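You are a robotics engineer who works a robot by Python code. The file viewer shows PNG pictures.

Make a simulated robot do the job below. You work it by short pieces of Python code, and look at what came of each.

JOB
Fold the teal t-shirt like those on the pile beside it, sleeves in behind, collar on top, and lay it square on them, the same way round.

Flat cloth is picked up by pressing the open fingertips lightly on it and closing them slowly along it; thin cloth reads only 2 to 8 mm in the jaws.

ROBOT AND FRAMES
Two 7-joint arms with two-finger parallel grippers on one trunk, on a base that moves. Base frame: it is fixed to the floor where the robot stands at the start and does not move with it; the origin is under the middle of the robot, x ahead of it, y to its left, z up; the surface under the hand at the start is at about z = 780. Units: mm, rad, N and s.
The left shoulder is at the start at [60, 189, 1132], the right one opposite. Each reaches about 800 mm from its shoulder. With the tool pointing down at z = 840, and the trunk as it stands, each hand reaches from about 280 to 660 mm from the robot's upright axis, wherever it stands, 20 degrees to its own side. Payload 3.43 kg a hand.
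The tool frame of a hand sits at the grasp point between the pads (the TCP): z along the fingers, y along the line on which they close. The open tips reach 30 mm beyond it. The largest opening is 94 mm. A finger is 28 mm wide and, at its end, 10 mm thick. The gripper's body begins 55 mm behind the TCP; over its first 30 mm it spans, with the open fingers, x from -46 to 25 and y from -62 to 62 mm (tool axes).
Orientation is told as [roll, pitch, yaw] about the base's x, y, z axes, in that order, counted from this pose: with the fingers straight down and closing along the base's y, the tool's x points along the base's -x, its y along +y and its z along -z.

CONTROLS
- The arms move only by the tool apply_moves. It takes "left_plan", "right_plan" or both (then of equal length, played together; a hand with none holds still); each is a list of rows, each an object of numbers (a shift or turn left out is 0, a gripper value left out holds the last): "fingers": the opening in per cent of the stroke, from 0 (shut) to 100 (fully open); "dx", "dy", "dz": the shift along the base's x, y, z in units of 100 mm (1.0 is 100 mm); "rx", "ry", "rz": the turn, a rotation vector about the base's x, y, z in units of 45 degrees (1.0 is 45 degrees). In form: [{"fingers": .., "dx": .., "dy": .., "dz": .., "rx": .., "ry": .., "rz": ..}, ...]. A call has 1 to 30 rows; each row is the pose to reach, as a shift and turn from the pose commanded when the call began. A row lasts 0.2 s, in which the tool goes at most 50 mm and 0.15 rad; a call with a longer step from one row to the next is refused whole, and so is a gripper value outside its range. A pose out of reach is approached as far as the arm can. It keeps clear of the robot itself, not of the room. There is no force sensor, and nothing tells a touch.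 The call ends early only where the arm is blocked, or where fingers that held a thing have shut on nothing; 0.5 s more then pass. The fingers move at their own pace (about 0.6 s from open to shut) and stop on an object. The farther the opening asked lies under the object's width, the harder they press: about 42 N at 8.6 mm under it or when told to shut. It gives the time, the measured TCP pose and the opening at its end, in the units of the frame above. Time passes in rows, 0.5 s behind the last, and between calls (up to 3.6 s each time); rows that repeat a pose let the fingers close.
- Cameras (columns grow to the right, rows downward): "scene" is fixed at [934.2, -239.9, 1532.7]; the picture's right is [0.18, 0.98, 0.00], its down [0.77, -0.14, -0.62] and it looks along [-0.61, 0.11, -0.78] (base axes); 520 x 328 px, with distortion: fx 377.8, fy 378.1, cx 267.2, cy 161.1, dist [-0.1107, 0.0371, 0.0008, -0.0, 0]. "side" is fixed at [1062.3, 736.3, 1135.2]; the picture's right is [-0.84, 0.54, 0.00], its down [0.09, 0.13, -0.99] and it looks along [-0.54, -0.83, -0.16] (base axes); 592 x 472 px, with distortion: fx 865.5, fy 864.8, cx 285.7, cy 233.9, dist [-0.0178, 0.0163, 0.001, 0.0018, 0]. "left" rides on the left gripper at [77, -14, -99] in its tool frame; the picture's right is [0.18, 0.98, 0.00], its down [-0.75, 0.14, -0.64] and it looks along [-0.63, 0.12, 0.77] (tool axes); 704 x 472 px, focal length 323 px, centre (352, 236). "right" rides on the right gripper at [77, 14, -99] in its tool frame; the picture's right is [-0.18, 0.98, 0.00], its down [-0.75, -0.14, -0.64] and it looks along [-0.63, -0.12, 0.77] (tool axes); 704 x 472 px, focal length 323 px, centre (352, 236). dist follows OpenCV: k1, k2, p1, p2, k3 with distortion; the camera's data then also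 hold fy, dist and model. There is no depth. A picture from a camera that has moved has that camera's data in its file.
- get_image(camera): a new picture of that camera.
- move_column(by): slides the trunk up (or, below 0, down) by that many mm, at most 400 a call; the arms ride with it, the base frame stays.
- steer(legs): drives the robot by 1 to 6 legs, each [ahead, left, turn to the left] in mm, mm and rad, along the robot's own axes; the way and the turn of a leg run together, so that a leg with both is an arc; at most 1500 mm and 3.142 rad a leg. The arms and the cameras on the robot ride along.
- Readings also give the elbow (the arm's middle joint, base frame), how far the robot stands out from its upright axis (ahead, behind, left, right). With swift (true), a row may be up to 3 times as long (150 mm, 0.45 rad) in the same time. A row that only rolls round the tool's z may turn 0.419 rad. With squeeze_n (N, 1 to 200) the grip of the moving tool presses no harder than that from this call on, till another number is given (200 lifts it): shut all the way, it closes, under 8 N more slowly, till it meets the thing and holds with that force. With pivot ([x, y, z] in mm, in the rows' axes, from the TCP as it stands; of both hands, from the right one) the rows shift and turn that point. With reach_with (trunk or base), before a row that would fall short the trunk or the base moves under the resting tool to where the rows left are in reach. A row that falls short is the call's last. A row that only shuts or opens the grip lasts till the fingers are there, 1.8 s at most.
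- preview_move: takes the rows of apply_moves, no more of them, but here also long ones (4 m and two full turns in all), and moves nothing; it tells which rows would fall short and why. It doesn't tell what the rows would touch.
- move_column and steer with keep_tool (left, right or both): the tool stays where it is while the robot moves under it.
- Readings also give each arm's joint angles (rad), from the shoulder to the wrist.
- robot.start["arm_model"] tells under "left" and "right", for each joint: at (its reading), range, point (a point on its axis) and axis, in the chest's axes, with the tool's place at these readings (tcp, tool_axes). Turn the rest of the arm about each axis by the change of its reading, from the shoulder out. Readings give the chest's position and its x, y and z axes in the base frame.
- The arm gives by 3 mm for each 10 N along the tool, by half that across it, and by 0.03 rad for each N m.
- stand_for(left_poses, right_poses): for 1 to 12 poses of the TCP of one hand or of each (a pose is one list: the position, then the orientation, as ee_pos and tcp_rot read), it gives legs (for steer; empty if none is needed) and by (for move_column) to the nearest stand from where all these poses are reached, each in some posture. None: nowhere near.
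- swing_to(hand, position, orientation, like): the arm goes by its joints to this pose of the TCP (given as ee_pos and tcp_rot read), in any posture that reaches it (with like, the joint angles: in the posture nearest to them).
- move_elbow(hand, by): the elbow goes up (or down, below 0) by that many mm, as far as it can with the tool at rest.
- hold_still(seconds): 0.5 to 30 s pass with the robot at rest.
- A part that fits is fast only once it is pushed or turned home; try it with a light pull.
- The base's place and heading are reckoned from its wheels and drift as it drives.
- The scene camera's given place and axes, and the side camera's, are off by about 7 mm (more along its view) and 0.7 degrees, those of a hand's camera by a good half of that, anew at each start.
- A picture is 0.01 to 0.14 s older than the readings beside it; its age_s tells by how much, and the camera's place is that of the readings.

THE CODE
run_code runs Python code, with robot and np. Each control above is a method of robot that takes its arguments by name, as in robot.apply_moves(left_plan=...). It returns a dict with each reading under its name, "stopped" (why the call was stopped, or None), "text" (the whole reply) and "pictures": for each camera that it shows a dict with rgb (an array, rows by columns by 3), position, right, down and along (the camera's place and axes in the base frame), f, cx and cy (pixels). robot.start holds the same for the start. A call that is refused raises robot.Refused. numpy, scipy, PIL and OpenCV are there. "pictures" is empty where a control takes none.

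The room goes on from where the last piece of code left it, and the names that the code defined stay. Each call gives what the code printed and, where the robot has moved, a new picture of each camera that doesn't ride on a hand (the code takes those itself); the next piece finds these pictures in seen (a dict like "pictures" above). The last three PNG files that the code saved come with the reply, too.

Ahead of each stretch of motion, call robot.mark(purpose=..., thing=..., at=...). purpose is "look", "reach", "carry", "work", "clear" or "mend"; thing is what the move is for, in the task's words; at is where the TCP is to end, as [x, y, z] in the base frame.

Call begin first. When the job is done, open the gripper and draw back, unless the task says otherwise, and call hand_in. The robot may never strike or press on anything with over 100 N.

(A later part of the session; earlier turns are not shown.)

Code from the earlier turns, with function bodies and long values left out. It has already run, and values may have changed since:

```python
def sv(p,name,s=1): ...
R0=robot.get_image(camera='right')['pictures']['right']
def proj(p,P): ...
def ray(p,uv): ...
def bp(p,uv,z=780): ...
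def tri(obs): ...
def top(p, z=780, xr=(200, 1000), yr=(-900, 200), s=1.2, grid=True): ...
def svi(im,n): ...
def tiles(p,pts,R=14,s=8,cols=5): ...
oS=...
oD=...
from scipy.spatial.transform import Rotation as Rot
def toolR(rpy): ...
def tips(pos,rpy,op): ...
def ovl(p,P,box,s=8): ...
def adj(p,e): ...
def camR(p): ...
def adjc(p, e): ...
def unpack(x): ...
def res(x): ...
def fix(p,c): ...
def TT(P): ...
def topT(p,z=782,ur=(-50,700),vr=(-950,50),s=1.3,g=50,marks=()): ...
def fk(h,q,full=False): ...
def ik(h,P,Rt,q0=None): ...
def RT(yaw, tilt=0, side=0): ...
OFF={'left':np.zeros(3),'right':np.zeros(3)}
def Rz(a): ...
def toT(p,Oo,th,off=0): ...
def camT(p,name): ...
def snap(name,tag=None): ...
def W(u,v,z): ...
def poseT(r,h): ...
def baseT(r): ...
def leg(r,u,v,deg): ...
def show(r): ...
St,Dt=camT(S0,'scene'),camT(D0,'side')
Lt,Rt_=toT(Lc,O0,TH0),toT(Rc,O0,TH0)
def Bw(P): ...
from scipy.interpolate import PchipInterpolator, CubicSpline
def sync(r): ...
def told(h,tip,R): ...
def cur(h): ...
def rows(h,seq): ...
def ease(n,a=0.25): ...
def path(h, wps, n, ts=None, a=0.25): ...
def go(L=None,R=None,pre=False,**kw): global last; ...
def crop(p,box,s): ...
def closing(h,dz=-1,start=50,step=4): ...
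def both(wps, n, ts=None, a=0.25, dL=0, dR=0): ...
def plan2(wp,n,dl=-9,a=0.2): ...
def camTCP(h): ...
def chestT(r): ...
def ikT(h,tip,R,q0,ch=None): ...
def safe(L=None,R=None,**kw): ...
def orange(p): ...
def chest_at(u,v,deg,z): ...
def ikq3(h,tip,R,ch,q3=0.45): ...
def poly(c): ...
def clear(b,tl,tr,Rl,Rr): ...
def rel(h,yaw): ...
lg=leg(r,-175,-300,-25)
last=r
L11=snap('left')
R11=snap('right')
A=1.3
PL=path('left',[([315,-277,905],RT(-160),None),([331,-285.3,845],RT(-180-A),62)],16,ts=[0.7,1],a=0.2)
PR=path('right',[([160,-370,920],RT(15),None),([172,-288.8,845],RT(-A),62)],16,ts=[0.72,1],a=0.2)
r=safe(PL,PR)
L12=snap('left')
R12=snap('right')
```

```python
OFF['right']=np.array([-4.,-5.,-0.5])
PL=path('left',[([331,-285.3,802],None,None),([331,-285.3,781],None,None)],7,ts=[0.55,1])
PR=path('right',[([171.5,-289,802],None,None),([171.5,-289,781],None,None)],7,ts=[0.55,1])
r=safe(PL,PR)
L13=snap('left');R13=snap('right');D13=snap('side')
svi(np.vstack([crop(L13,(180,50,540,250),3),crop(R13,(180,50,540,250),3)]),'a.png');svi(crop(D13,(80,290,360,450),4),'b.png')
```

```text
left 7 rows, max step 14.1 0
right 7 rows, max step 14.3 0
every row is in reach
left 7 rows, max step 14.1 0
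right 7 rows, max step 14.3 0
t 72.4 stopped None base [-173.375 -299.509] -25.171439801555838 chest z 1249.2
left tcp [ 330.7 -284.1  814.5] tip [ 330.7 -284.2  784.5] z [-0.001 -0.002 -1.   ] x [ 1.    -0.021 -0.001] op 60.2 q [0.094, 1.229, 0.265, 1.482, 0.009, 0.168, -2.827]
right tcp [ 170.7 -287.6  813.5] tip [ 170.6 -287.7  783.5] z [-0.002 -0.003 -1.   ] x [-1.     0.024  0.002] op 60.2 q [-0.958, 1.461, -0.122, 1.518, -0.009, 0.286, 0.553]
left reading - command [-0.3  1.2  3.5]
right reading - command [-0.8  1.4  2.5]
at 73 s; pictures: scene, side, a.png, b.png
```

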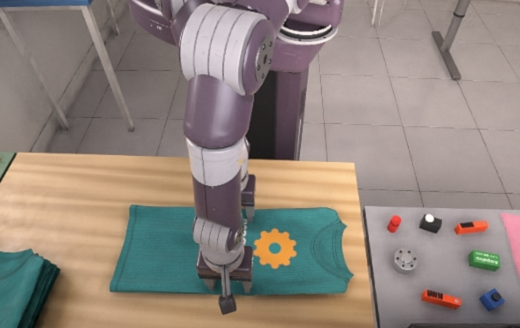

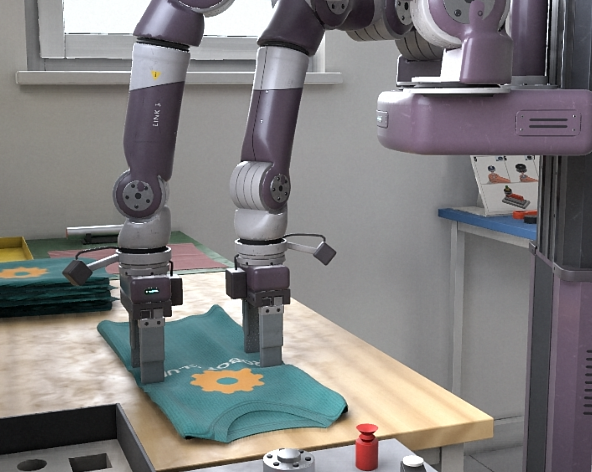

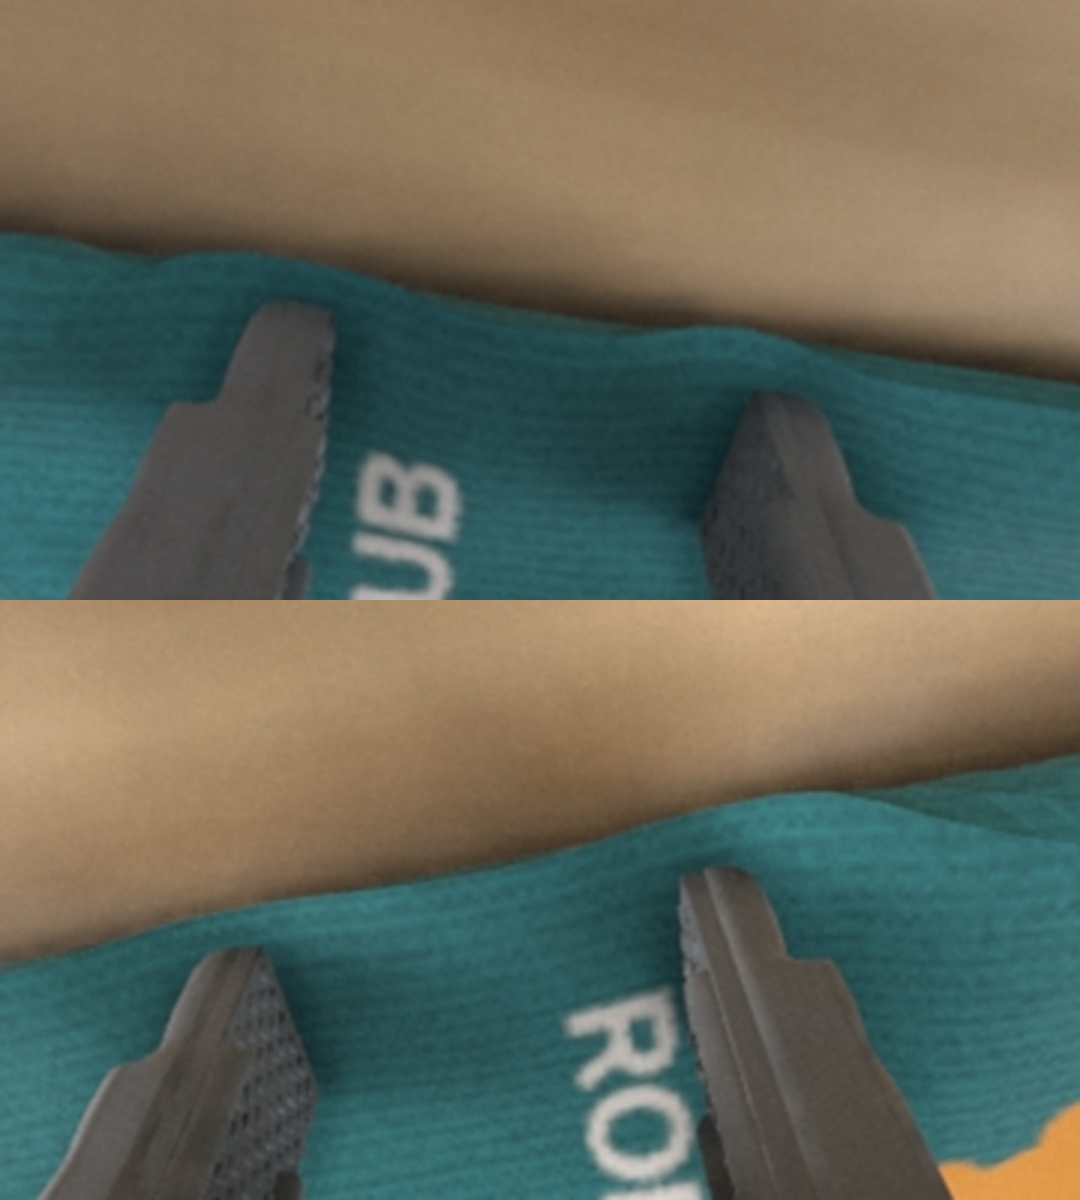

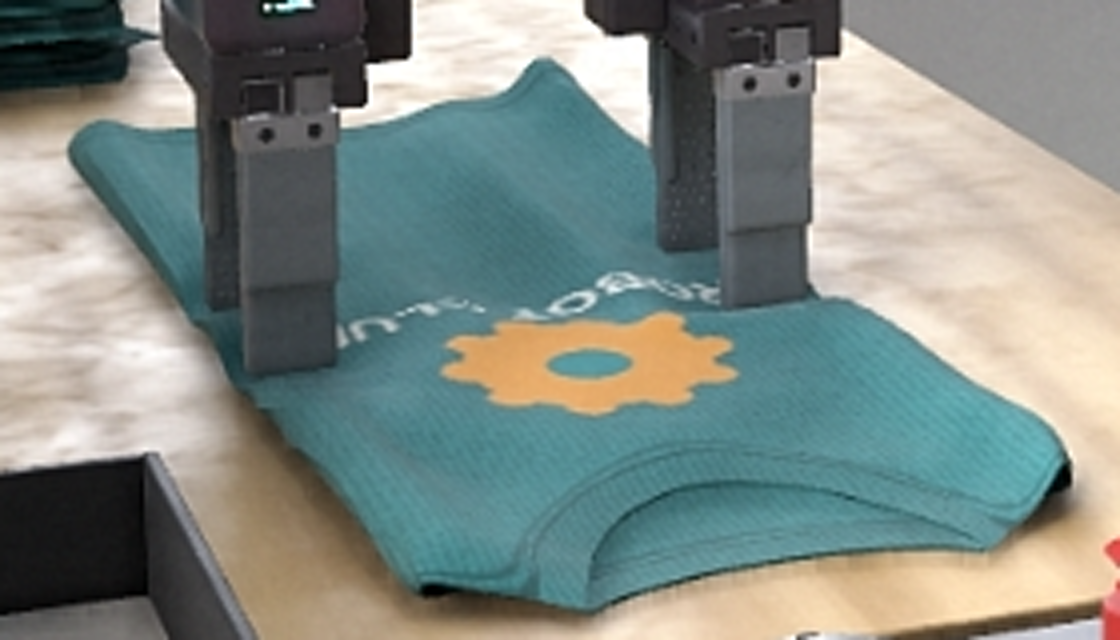

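```python
def closing2(h,dz):
    t,R=cur(h);fs=[55,50,45,40,35,30,25,20,0,0]
    return [(t+[0,0,dz*min(1,(i+2)/6)],R,f) for i,f in enumerate(fs)]
r=go(closing2('left',-0.8),closing2('right',-1.6))
L14=snap('left');R14=snap('right');D14=snap('side');S14=snap('scene')
svi(np.vstack([crop(L14,(180,50,540,250),3),crop(R14,(180,50,540,250),3)]),'a.png');svi(crop(D14,(80,290,360,450),4),'b.png')
```

```text
left 10 rows, max step 0.3 0.0
right 10 rows, max step 0.5 0.0
t 76.7 stopped None base [-173.375 -299.509] -25.171439801555838 chest z 1248.8
left tcp [ 331.  -284.8  814.4] tip [ 331.2 -284.9  784.4] z [ 0.005 -0.005 -1.   ] x [ 1.    -0.021  0.005] op 6.8 q [0.094, 1.225, 0.267, 1.485, 0.019, 0.157, -2.836]
right tcp [ 172.  -286.8  813.1] tip [ 172.1 -286.7  783.1] z [ 0.004  0.002 -1.   ] x [-1.     0.022 -0.004] op 7.2 q [-0.956, 1.461, -0.12, 1.517, 0.0, 0.278, 0.539]
left reading - command [0.  0.5 4.2]
right reading - command [0.5 2.2 3.7]
at 77 s; pictures: scene, side, a.png, b.png
```

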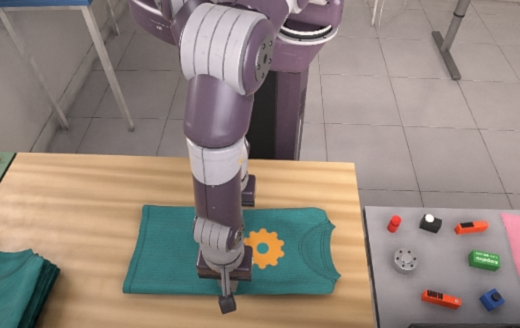

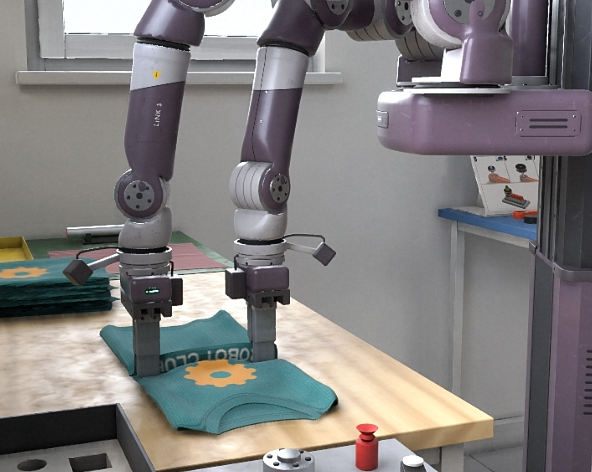

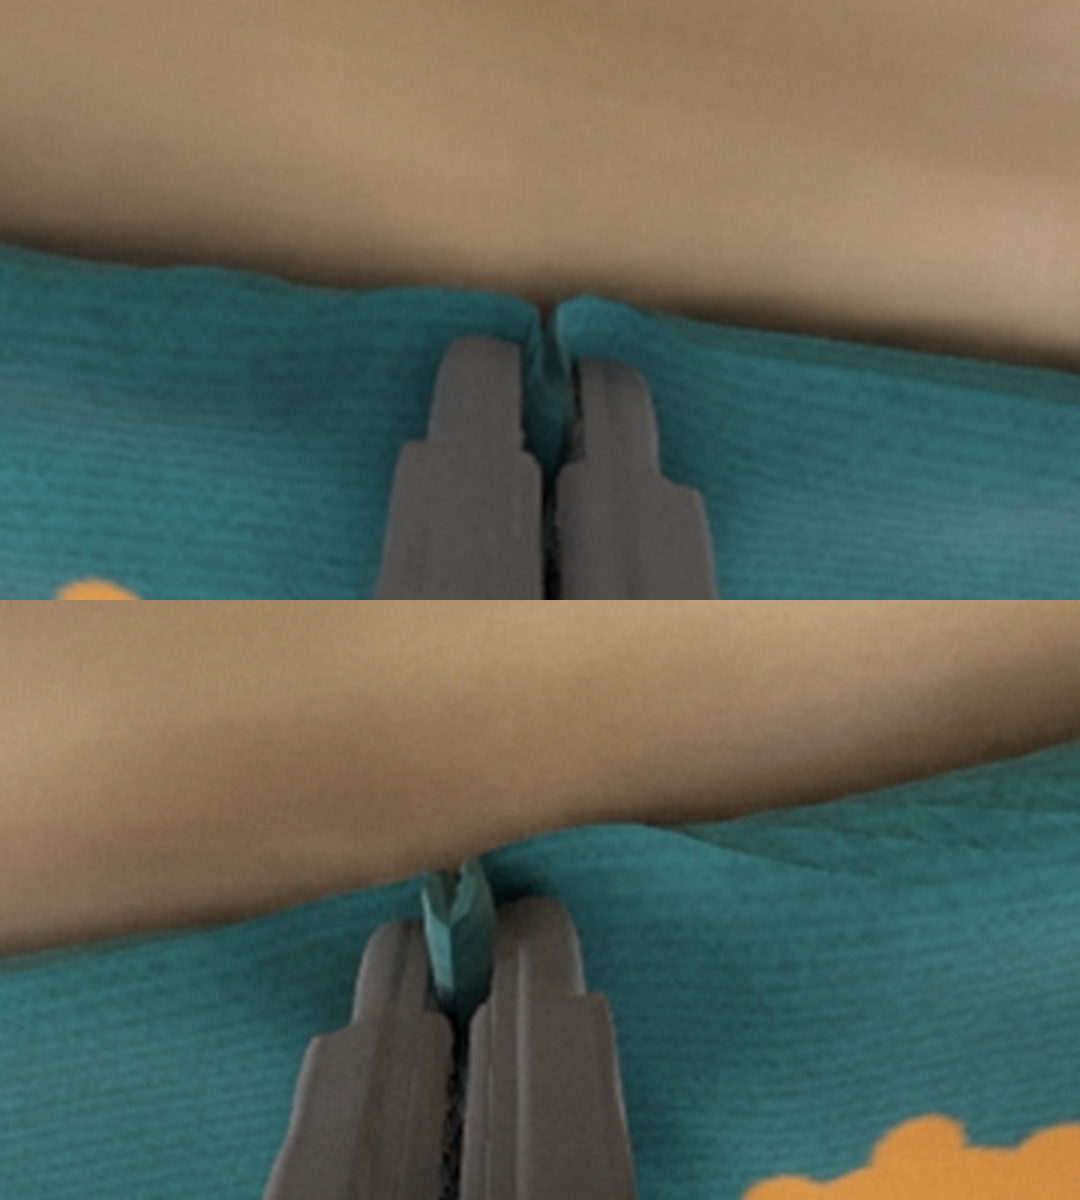

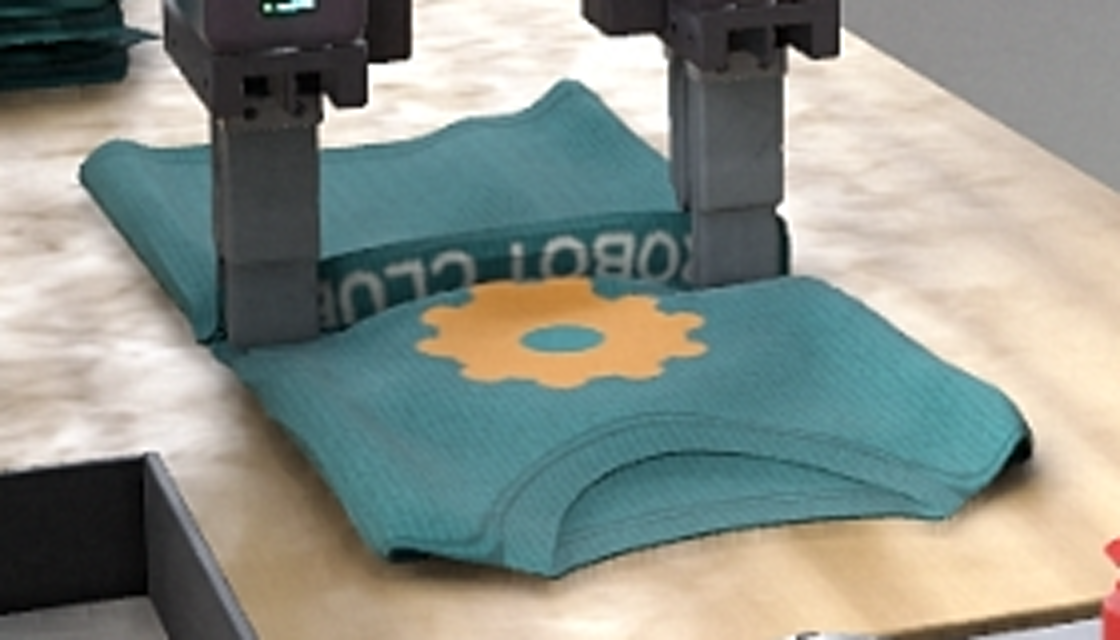

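```python
tl0,Rl0=cur('left');tr0,Rr0=cur('right')
G={'c':(tl0+tr0)/2,'d':np.linalg.norm((tl0-tr0)[:2])/2,'phi':np.degrees(np.arctan2(*(tl0-tr0)[1::-1]))};print(G)
def pair(c,phi,tilt=0,f=None,dz=0,tdir=0):
    e=np.array([np.cos(np.radians(phi)),np.sin(np.radians(phi)),0]);Rr=Rz(np.radians(phi-G['phi']))
    Tl=Rot.from_rotvec(-np.radians(tilt)*e).as_matrix()
    return (np.array(c)+G['d']*e+[0,0,dz],Tl@Rr@Rl0,f),(np.array(c)-G['d']*e-[0,0,dz],Tl@Rr@Rr0,f)
STAND=(0,-545,-14)
b,a=baseT(last)
loc=Rz(-np.radians(STAND[2]))@np.array([255-STAND[0],-752-STAND[1],0]);cpre=Rz(np.radians(a))@loc+[b[0],b[1],1037];phipre=87.8-STAND[2]+a
print(loc,cpre,phipre)
def sm(x): x=np.clip(x,0,1);return x*x*(3-2*x)
PL=[];PR=[]
for i in range(1,31):
    s1=sm(i/15);s2=sm((i-11)/19)
    c=G['c']+(cpre-G['c'])*[s2,s2,s1];l,r_=pair(c,G['phi']+(phipre-G['phi'])*s2,0,dz=-0.4*(1-s1)*-1);PL.append(l);PR.append(r_)
go(PL,PR,pre=True)
ch=(*STAND,1249)
for c,t in [((255,-752,1037),0),((330,-754,1015),0),((430,-758,930),0),((524,-762,850),0),((524,-762,850),-8),((555,-763,850),0),((555,-763,850),8)]:
    l,r_=pair(c,87.8,t);d,el,er,ql,qr=clear(ch,l[0],r_[0],l[1],r_[1]);print(c,t,round(d),round(el),round(er),ql.round(2),qr.round(2))
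svi(crop(R0,(130,0,250,45),8),'a.png')
print([bp(Rt_,uv,0).round() for uv in[(196,2),(204,3),(207,13),(205,15)]])
```

```text
{'c': array([ 251.25, -287.15,  779.8 ]), 'd': np.float64(79.77145479430597), 'phi': np.float64(1.3288800631640945)}
[ 297.503 -139.161    0.   ] [  36.688 -551.992 1037.   ] 76.62856019844416
left 30 rows, max step 27.0 0.104
right 30 rows, max step 30.1 0.104
every row is in reach
(255, -752, 1037) 0 158 0 0 [-0.85  0.29  0.45  1.92  0.    0.48 -0.57] [ 0.11  0.15  0.45  2.24  0.    0.31 -1.85]
(330, -754, 1015) 0 158 0 0 [-0.67  0.44  0.45  1.73  0.    0.52 -0.74] [ 0.04  0.34  0.45  1.95  0.    0.4  -1.77]
(430, -758, 930) 0 159 0 0 [-0.5   0.8   0.45  1.33 -0.    0.56 -0.91] [-0.02  0.76  0.45  1.45  0.    0.48 -1.71]
(524, -762, 850) 0 158 0 0 [-0.38  1.24  0.45  0.64 -0.    0.81 -1.03] [-0.05  1.23  0.45  0.68  0.    0.78 -1.68]
(524, -762, 850) -8 160 3 4 [-0.35  1.61 -0.21  0.89  0.09  0.96 -1.12] [-0.06  1.61 -0.21  0.91 -0.02  0.96 -1.66]
(555, -763, 850) 0 158 0 0 [-0.35  1.43  0.31  0.44 -0.    0.96 -1.06] [-0.06  1.43  0.31  0.44  0.    0.96 -1.67]
(555, -763, 850) 8 158 0 0 [-0.38  1.25  0.45  0.65 -0.12  0.69 -0.94] [-0.05  1.23  0.45  0.69  0.04  0.63 -1.71]
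[array([  21., -873.,    0.]), array([  23., -849.,    0.]), array([  48., -846.,    0.]), array([  54., -854.,    0.])]
at 77 s; pictures: scene, side, a.png
```

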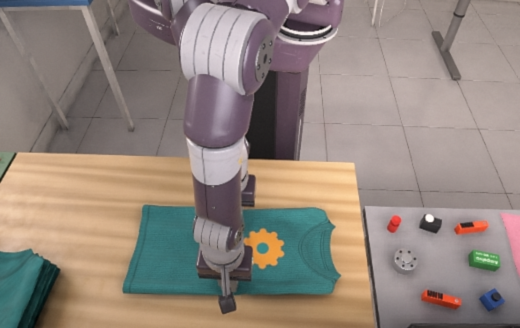

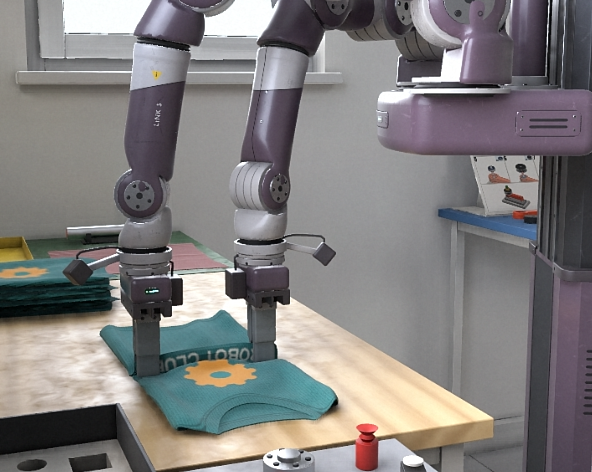

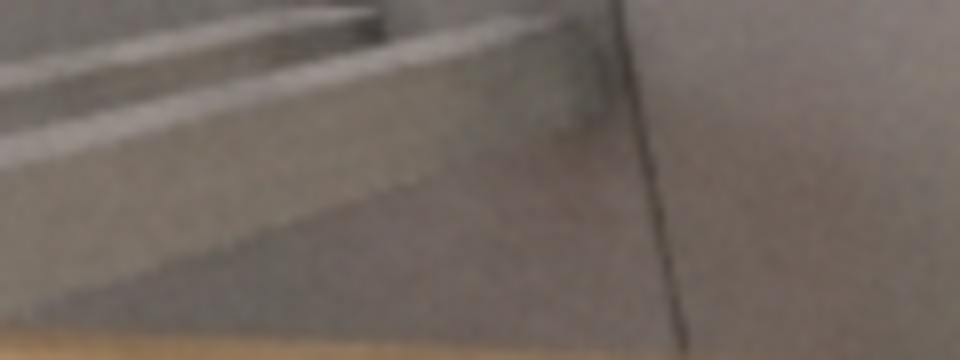

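```python
STAND=(10,-560,-13)
loc=Rz(-np.radians(STAND[2]))@np.array([260-STAND[0],-752-STAND[1],0]);cpre=Rz(np.radians(a))@loc+[b[0],b[1],1037];phipre=87.8-STAND[2]+a
PL=[];PR=[]
for i in range(1,31):
    s1=sm(i/15);s2=sm((i-11)/19)
    c=G['c']+(cpre-G['c'])*[s2,s2,s1];l,r_=pair(c,G['phi']+(phipre-G['phi'])*s2,0,dz=0.4*(1-s1));PL.append(l);PR.append(r_)
robot.mark(purpose='carry',thing='teal t-shirt: fold it in half and take it to the pile',at=Bw([527,-684,880]))
r=safe(PL,PR)
L15=snap('left');R15=snap('right');D15=snap('side');S15=snap('scene')
svi(np.vstack([L15['rgb'],R15['rgb']]),'a.png');svi(crop(D15,(200,30,592,330),3),'b.png');svi(crop(S15,(0,0,260,200),4),'c.png')
```

```text
left 30 rows, max step 26.8 0.102
right 30 rows, max step 29.5 0.102
every row is in reach
left 30 rows, max step 26.8 0.102
right 30 rows, max step 29.5 0.102
t 83.8 stopped None base [-173.354 -299.607] -25.171439801555838 chest z 1244.9
left tcp [  49.5 -462.4 1067.1] tip [  49.6 -462.3 1037.1] z [ 0.003  0.004 -1.   ] x [0.297 0.955 0.005] op 6.6 q [-0.864, 0.431, 0.127, 2.171, -0.01, 0.415, -0.56]
right tcp [  10.5 -616.5 1066.9] tip [  10.5 -616.6 1036.9] z [ 0.    -0.002 -1.   ] x [-0.296 -0.955  0.002] op 7.0 q [0.054, 0.311, 0.098, 2.494, -0.007, 0.236, -1.758]
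left reading - command [-0.8  0.2  0.1]
right reading - command [-0.2  0.6 -0.1]
at 84 s; pictures: scene, side, a.png, b.png, c.png
```

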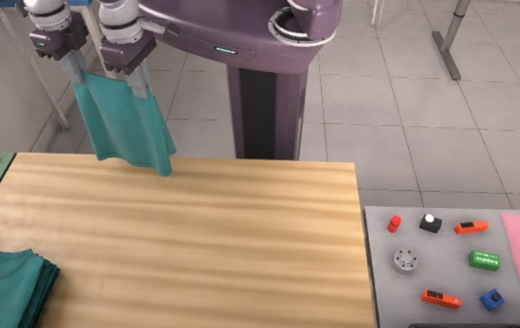

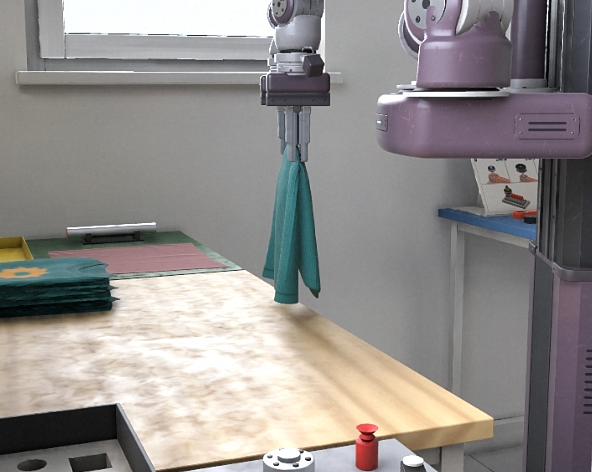

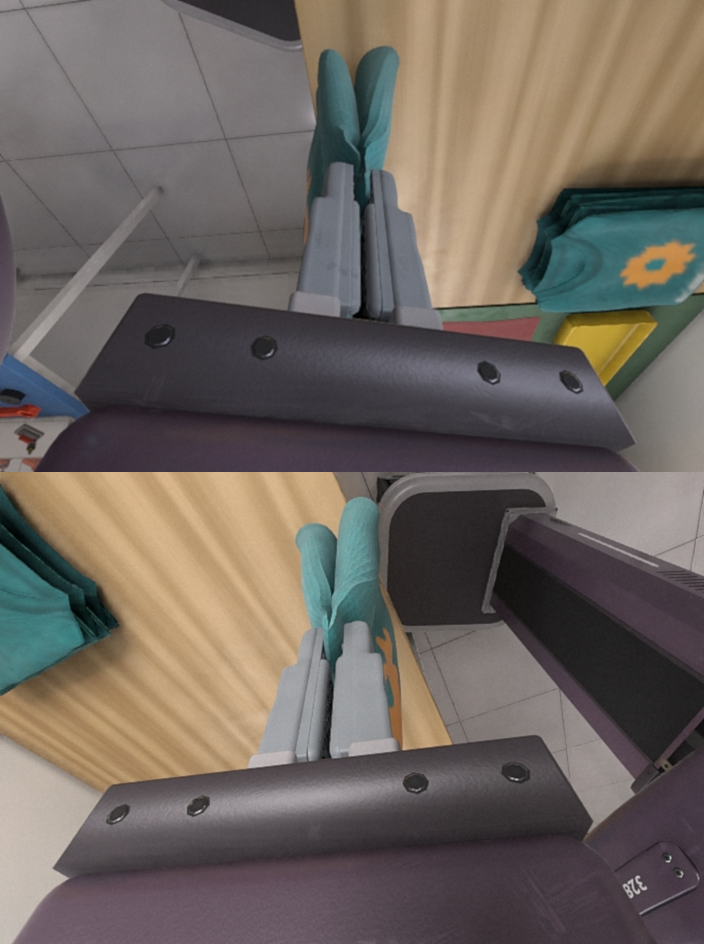

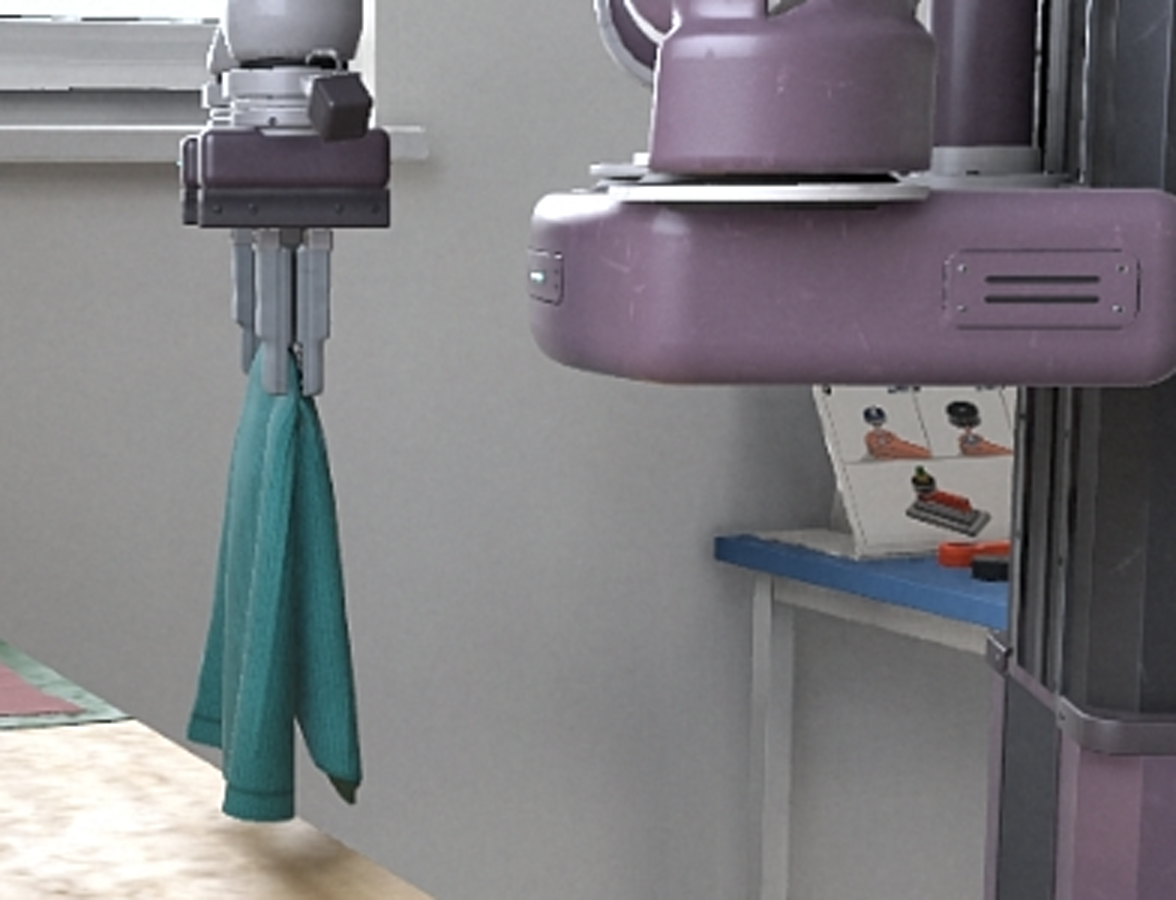

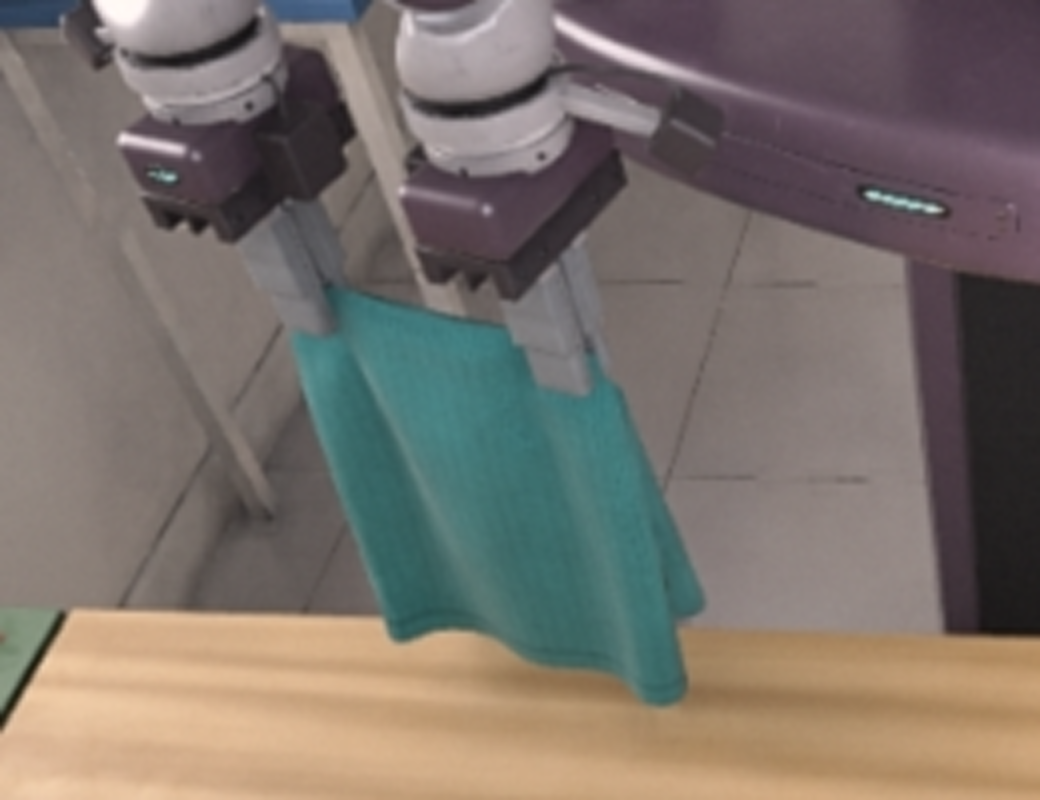

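```python
print('hemL',tri([(S15,(166,176)),(D15,(286,303.5))]),'hemR',tri([(S15,(99.5,160)),(D15,(265,278))]),'shoulder',tri([(S15,(174,153.5)),(D15,(317.5,297))]))
b,a=baseT(last)
for z in(200,260):
    P=np.array([bp(R15,uv,z) for uv in[(385,20),(410,3),(480,2),(545,8),(380,60),(400,150),(505,38),(485,140)]])
    print(z,((P-[b[0],b[1],0])@Rz(np.radians(a)))[:,:2].round())
svi(np.hstack([topT(L15,z=830,ur=(250,620),vr=(-900,-600),s=2),topT(R15,z=830,ur=(250,620),vr=(-900,-600),s=2)]),'a.png')
print(leg(last,*STAND))
```

```text
hemL (array([  78.745, -457.048,  812.072]), [array([ 0.5, -2.2]), array([-2.8,  1.9])]) hemR (array([  48.143, -630.889,  819.32 ]), [array([ 0. , -0.2]), array([-0.1,  0.1])]) shoulder (array([  24.643, -447.225,  823.082]), [array([-0., -0.]), array([0., 0.])])
200 [[ 218. -179.]
 [ 158. -212.]
 [ -12. -207.]
 [-173. -189.]
 [ 229.  -90.]
 [ 160.  170.]
 [ -92. -129.]
 [-103.  146.]]
260 [[ 222. -186.]
 [ 166. -216.]
 [   7. -212.]
 [-145. -195.]
 [ 233. -102.]
 [ 169.  142.]
 [ -68. -138.]
 [ -78.  119.]]
[258.9054593262077, -186.47631837867962, 0.21243169924543462]
at 84 s; pictures: a.png
```

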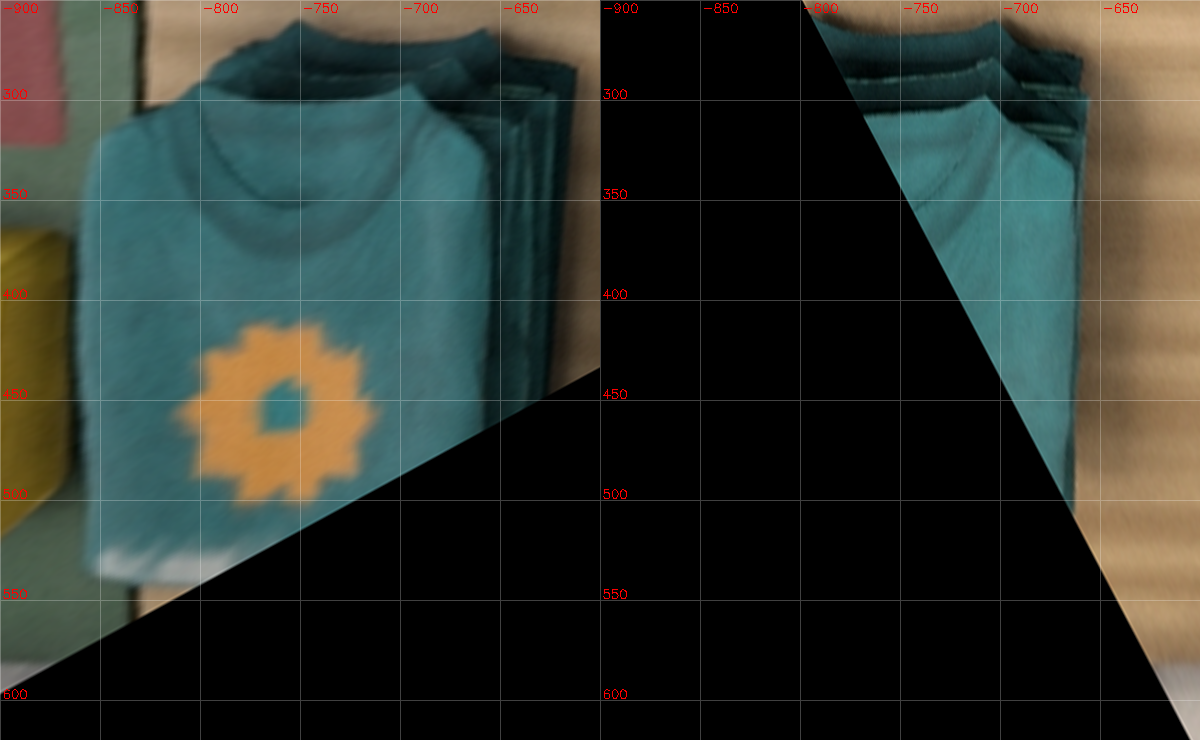

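```python
r=robot.steer(legs=[leg(last,6,-560,-13)]);show(r);print(r['stopped']);last=r;sync(r)
L16=snap('left');R16=snap('right');D16=snap('side');S16=snap('scene')
svi(np.vstack([L16['rgb'],R16['rgb']]),'a.png');svi(crop(D16,(0,60,330,340),3),'b.png')
svi(np.hstack([topT(L16,z=830,ur=(200,620),vr=(-900,-600),s=2),topT(R16,z=830,ur=(200,620),vr=(-900,-600),s=2)]),'c.png')
```

```text
t 86.7 stopped None base [   5.681 -560.25 ] -12.68095986770389 chest z 1244.7
left tcp [ 259.  -675.2 1066.6] tip [ 259.  -675.  1036.6] z [ 0.002  0.005 -1.   ] x [0.073 0.997 0.005] op 6.6 q [-0.864, 0.431, 0.127, 2.171, -0.012, 0.414, -0.552]
right tcp [ 253.1 -833.6 1066.5] tip [ 253.1 -833.6 1036.5] z [ 0.  0. -1.] x [-0.073 -0.997  0.   ] op 7.0 q [0.056, 0.312, 0.098, 2.492, -0.003, 0.237, -1.768]
None
at 88 s; pictures: scene, side, a.png, b.png, c.png
```

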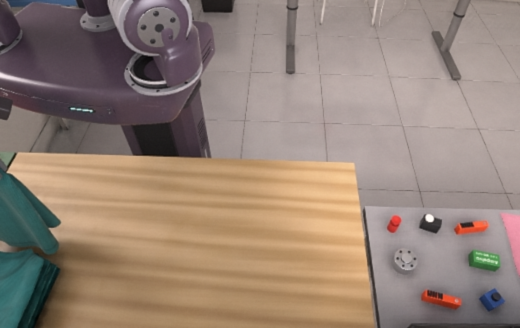

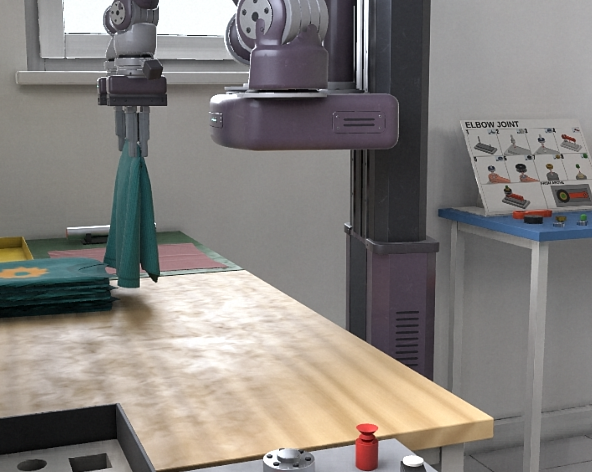

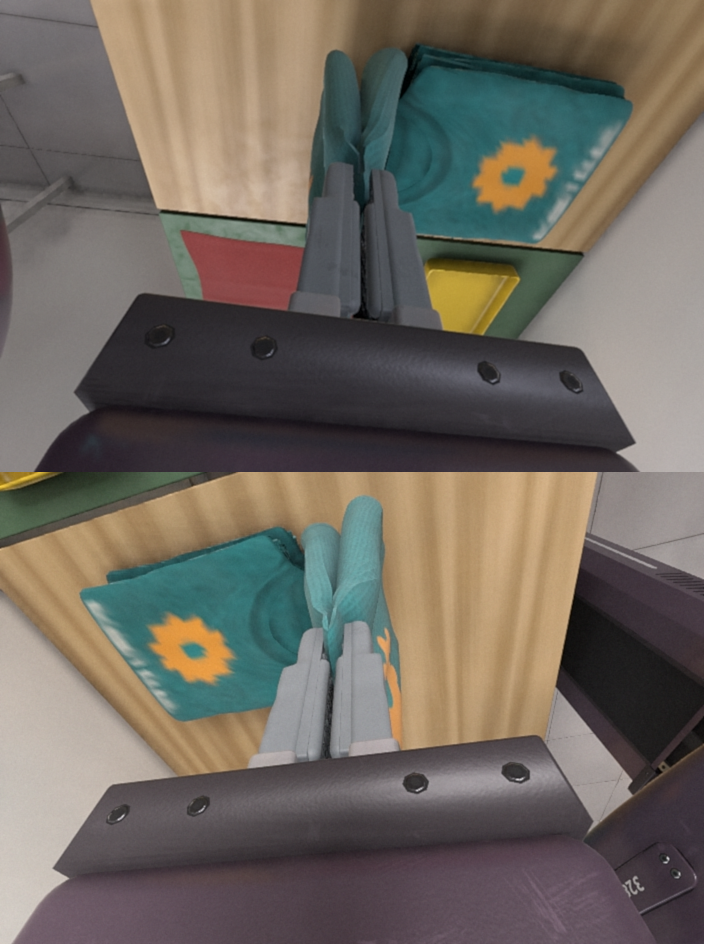

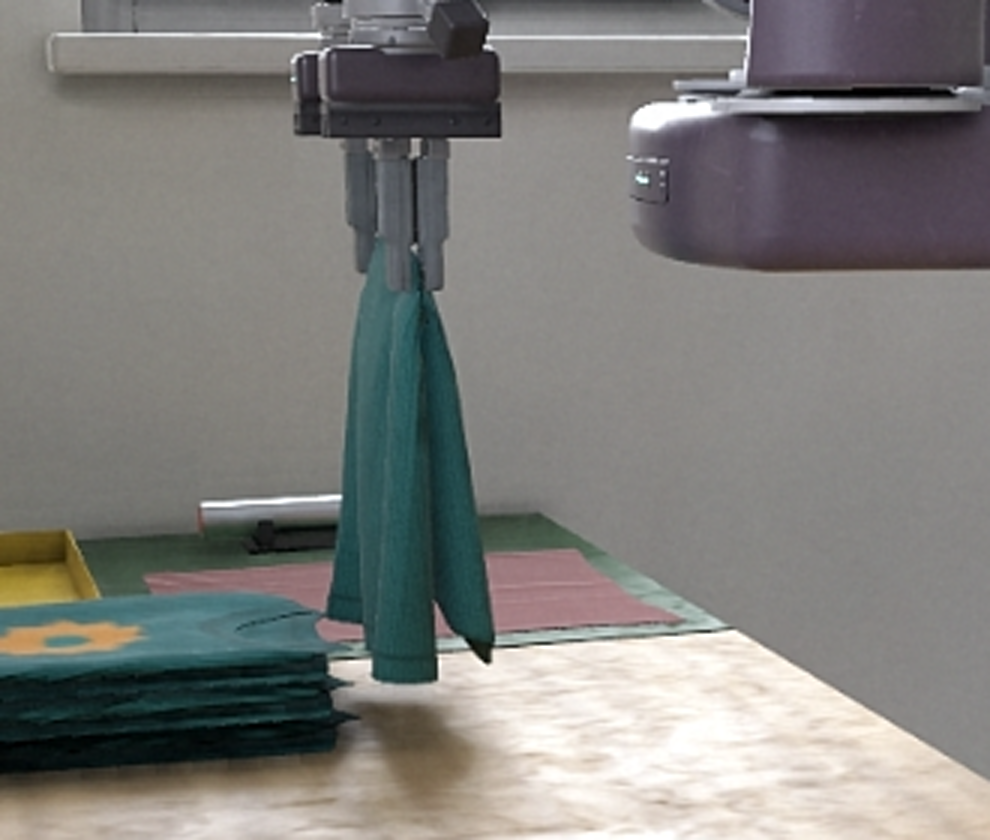

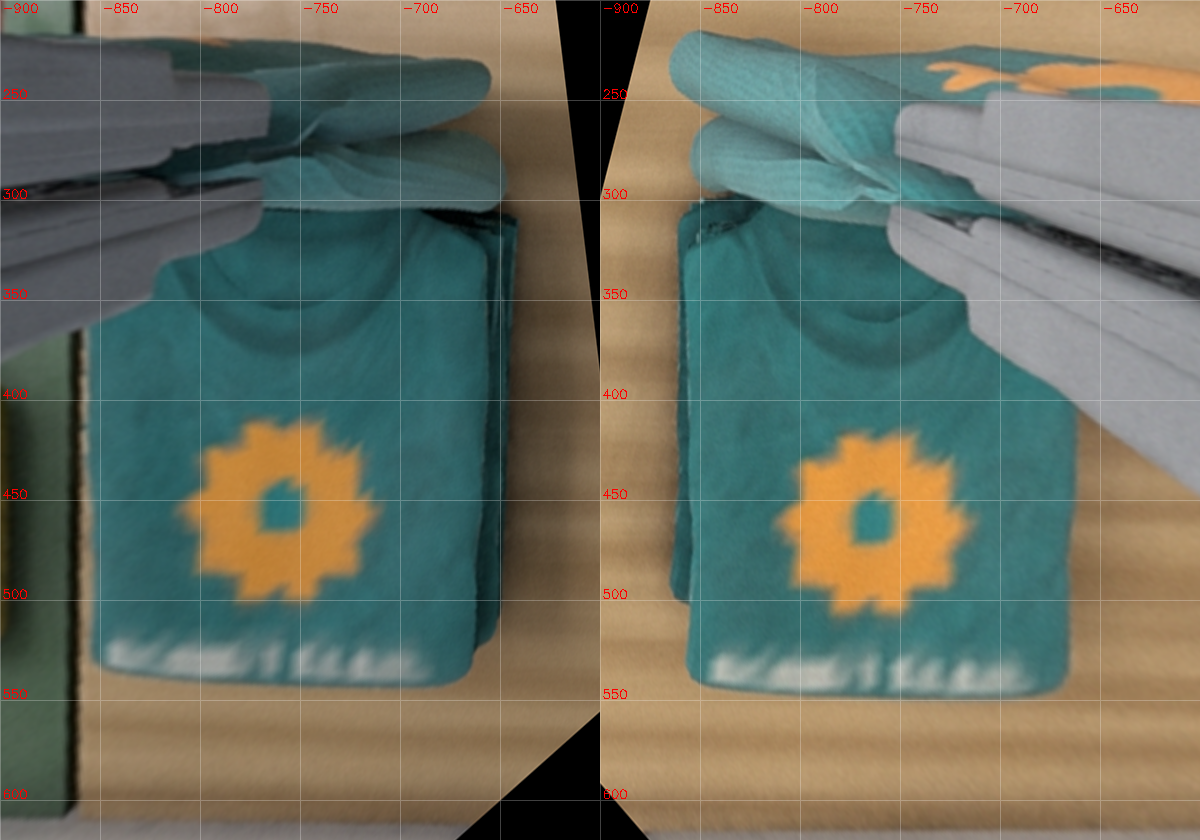

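```python
OFF['right']=np.array([-7.,-4.,-0.5])
tl1,Rl1=cur('left');tr1,Rr1=cur('right');c1=(tl1+tr1)/2;phi1=np.degrees(np.arctan2(*(tl1-tr1)[1::-1]));print(c1,phi1,np.linalg.norm(tl1-tr1))
G={'c':c1,'d':np.linalg.norm((tl1-tr1)[:2])/2,'phi':phi1};Rl0,Rr0=Rl1,Rr1
def lay(wps,n,a=0.2):
    tl,_=cur('left');tr,_=cur('right');c=(tl+tr)/2;ph=np.degrees(np.arctan2(*(tl-tr)[1::-1]))
    P=np.array([[*c,ph,G.get('tilt',0)]]+wps,float);d=np.r_[0,np.cumsum(np.linalg.norm(np.diff(P[:,:3],axis=0),axis=1))]
    f=PchipInterpolator(d/d[-1],P);S=[pair(x[:3],x[3],x[4]) for x in f(np.clip(ease(n,a),0,1))]
    return [s[0] for s in S],[s[1] for s in S]
robot.mark(purpose='carry',thing='teal t-shirt: lay it square on the pile',at=Bw([526,-680,882]))
r=safe(*lay([[298,-755,1033,87.8,0],[345,-756,1010,87.8,0],[425,-757.5,937,87.8,0]],18))
L17=snap('left');R17=snap('right');D17=snap('side');S17=snap('scene')
svi(np.vstack([L17['rgb'],R17['rgb']]),'a.png');svi(crop(D17,(0,160,200,330),5),'b.png')
svi(np.hstack([topT(L17,z=835,ur=(230,600),vr=(-900,-600),s=2),topT(R17,z=835,ur=(230,600),vr=(-900,-600),s=2)]),'c.png')
```

```text
[ 254.578 -753.837 1036.55 ] 86.76894476067292 157.86565000507497
left 18 rows, max step 14.0 0.006
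right 18 rows, max step 14.0 0.006
every row is in reach
left 18 rows, max step 14.0 0.006
right 18 rows, max step 14.0 0.006
t 91.6 stopped None base [   5.562 -560.174] -12.68095986770389 chest z 1241.3
left tcp [ 427.7 -677.3  967.2] tip [ 427.8 -677.1  937.2] z [ 0.005  0.005 -1.   ] x [0.055 0.999 0.005] op 6.6 q [-0.513, 0.885, 0.112, 1.679, -0.017, 0.463, -0.88]
right tcp [ 421.5 -835.5  967.3] tip [ 421.5 -835.4  937.3] z [ 0.     0.004 -1.   ] x [-0.052 -0.999 -0.004] op 7.0 q [-0.047, 0.88, 0.052, 1.805, 0.005, 0.403, -1.693]
left reading - command [-0.3  1.5  0.2]
right reading - command [-0.5  0.9  0.3]
at 92 s; pictures: scene, side, a.png, b.png, c.png
```

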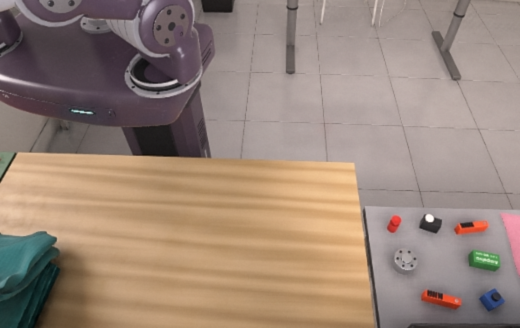

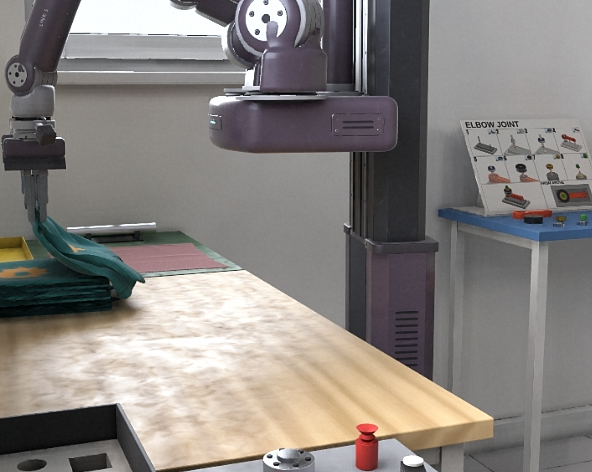

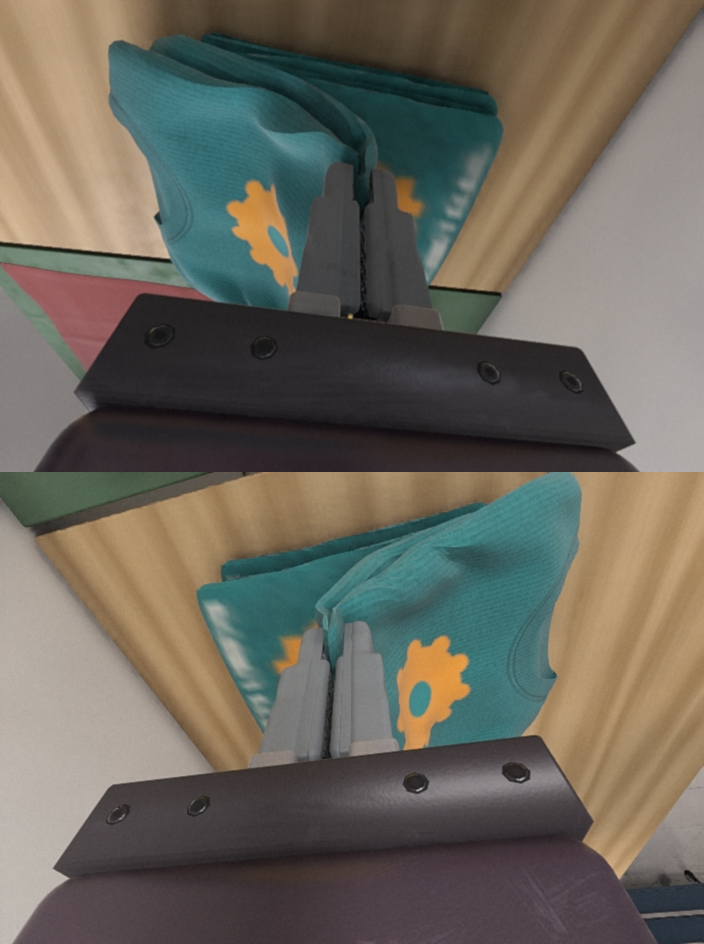

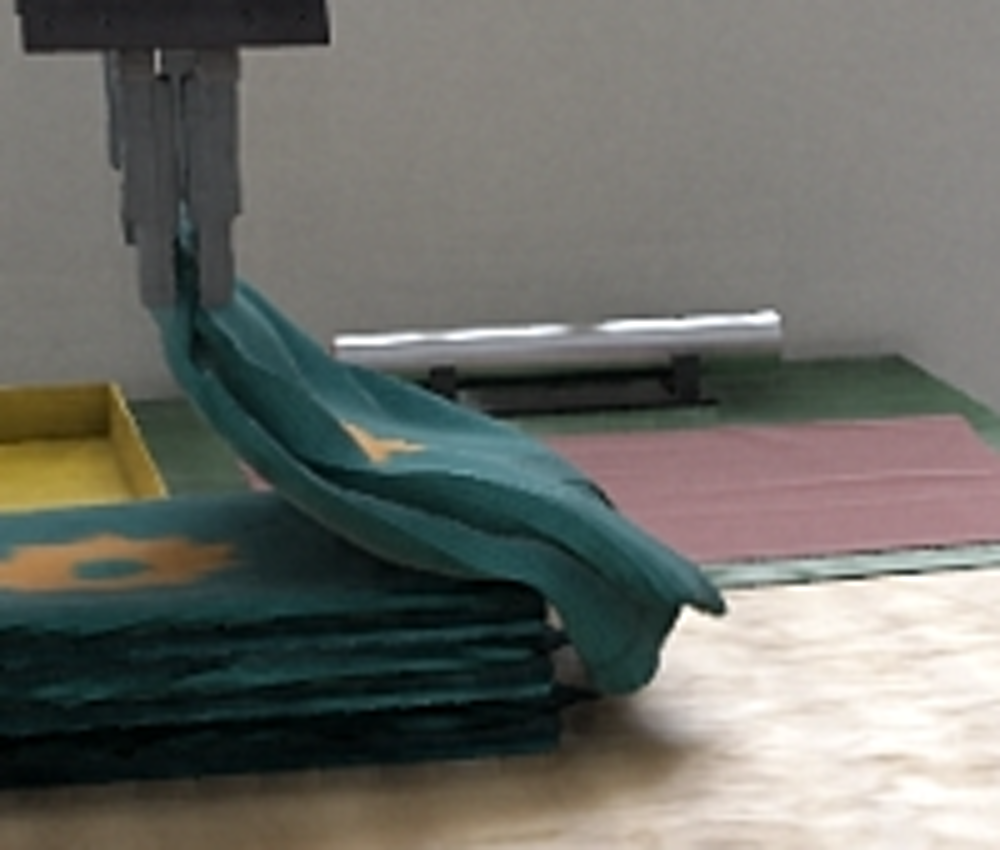

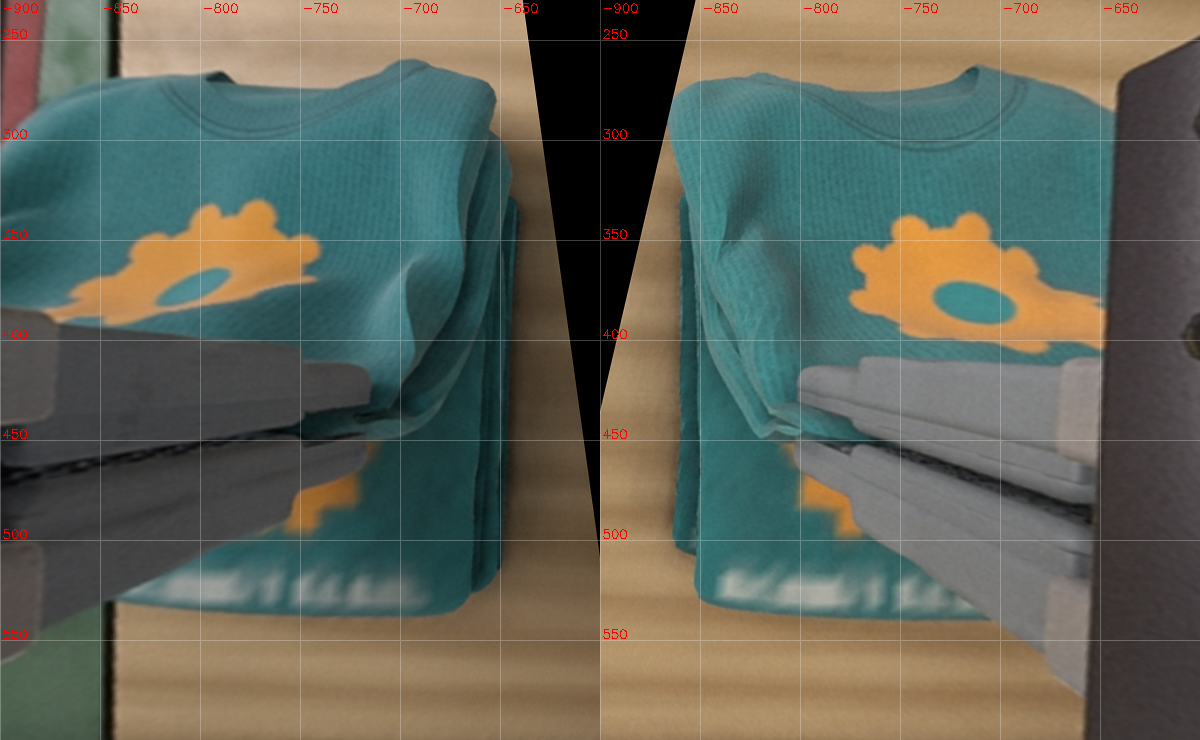

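```python
r=safe(*lay([[472,-758,898,87.8,0],[513,-758.5,864,87.8,0]],12))
L18=snap('left');R18=snap('right');D18=snap('side');S18=snap('scene')
svi(np.vstack([L18['rgb'],R18['rgb']]),'a.png');svi(np.hstack([crop(D18,(0,200,160,330),5),crop(S18,(0,198,100,328),5)]),'b.png')
svi(np.hstack([topT(L18,z=835,ur=(230,600),vr=(-900,-600),s=2),topT(R18,z=835,ur=(230,600),vr=(-900,-600),s=2)]),'c.png')
```

```text
left 12 rows, max step 11.5 0.0
right 12 rows, max step 11.5 0.0
every row is in reach
left 12 rows, max step 11.5 0.0
right 12 rows, max step 11.5 0.0
t 94.6 stopped None base [   5.562 -560.174] -12.68095986770389 chest z 1241.3
left tcp [ 515.1 -678.6  894. ] tip [ 515.2 -678.5  864. ] z [ 0.003  0.005 -1.   ] x [0.055 0.999 0.005] op 6.6 q [-0.398, 1.255, 0.033, 1.243, -0.012, 0.607, -1.0]
right tcp [ 509.3 -836.3  894.2] tip [ 509.3 -836.2  864.2] z [ 0.     0.004 -1.   ] x [-0.052 -0.999 -0.004] op 7.0 q [-0.075, 1.281, -0.035, 1.293, 0.005, 0.599, -1.665]
left reading - command [-0.9  1.2  0. ]
right reading - command [-0.7  1.   0.2]
at 95 s; pictures: scene, side, a.png, b.png, c.png
```

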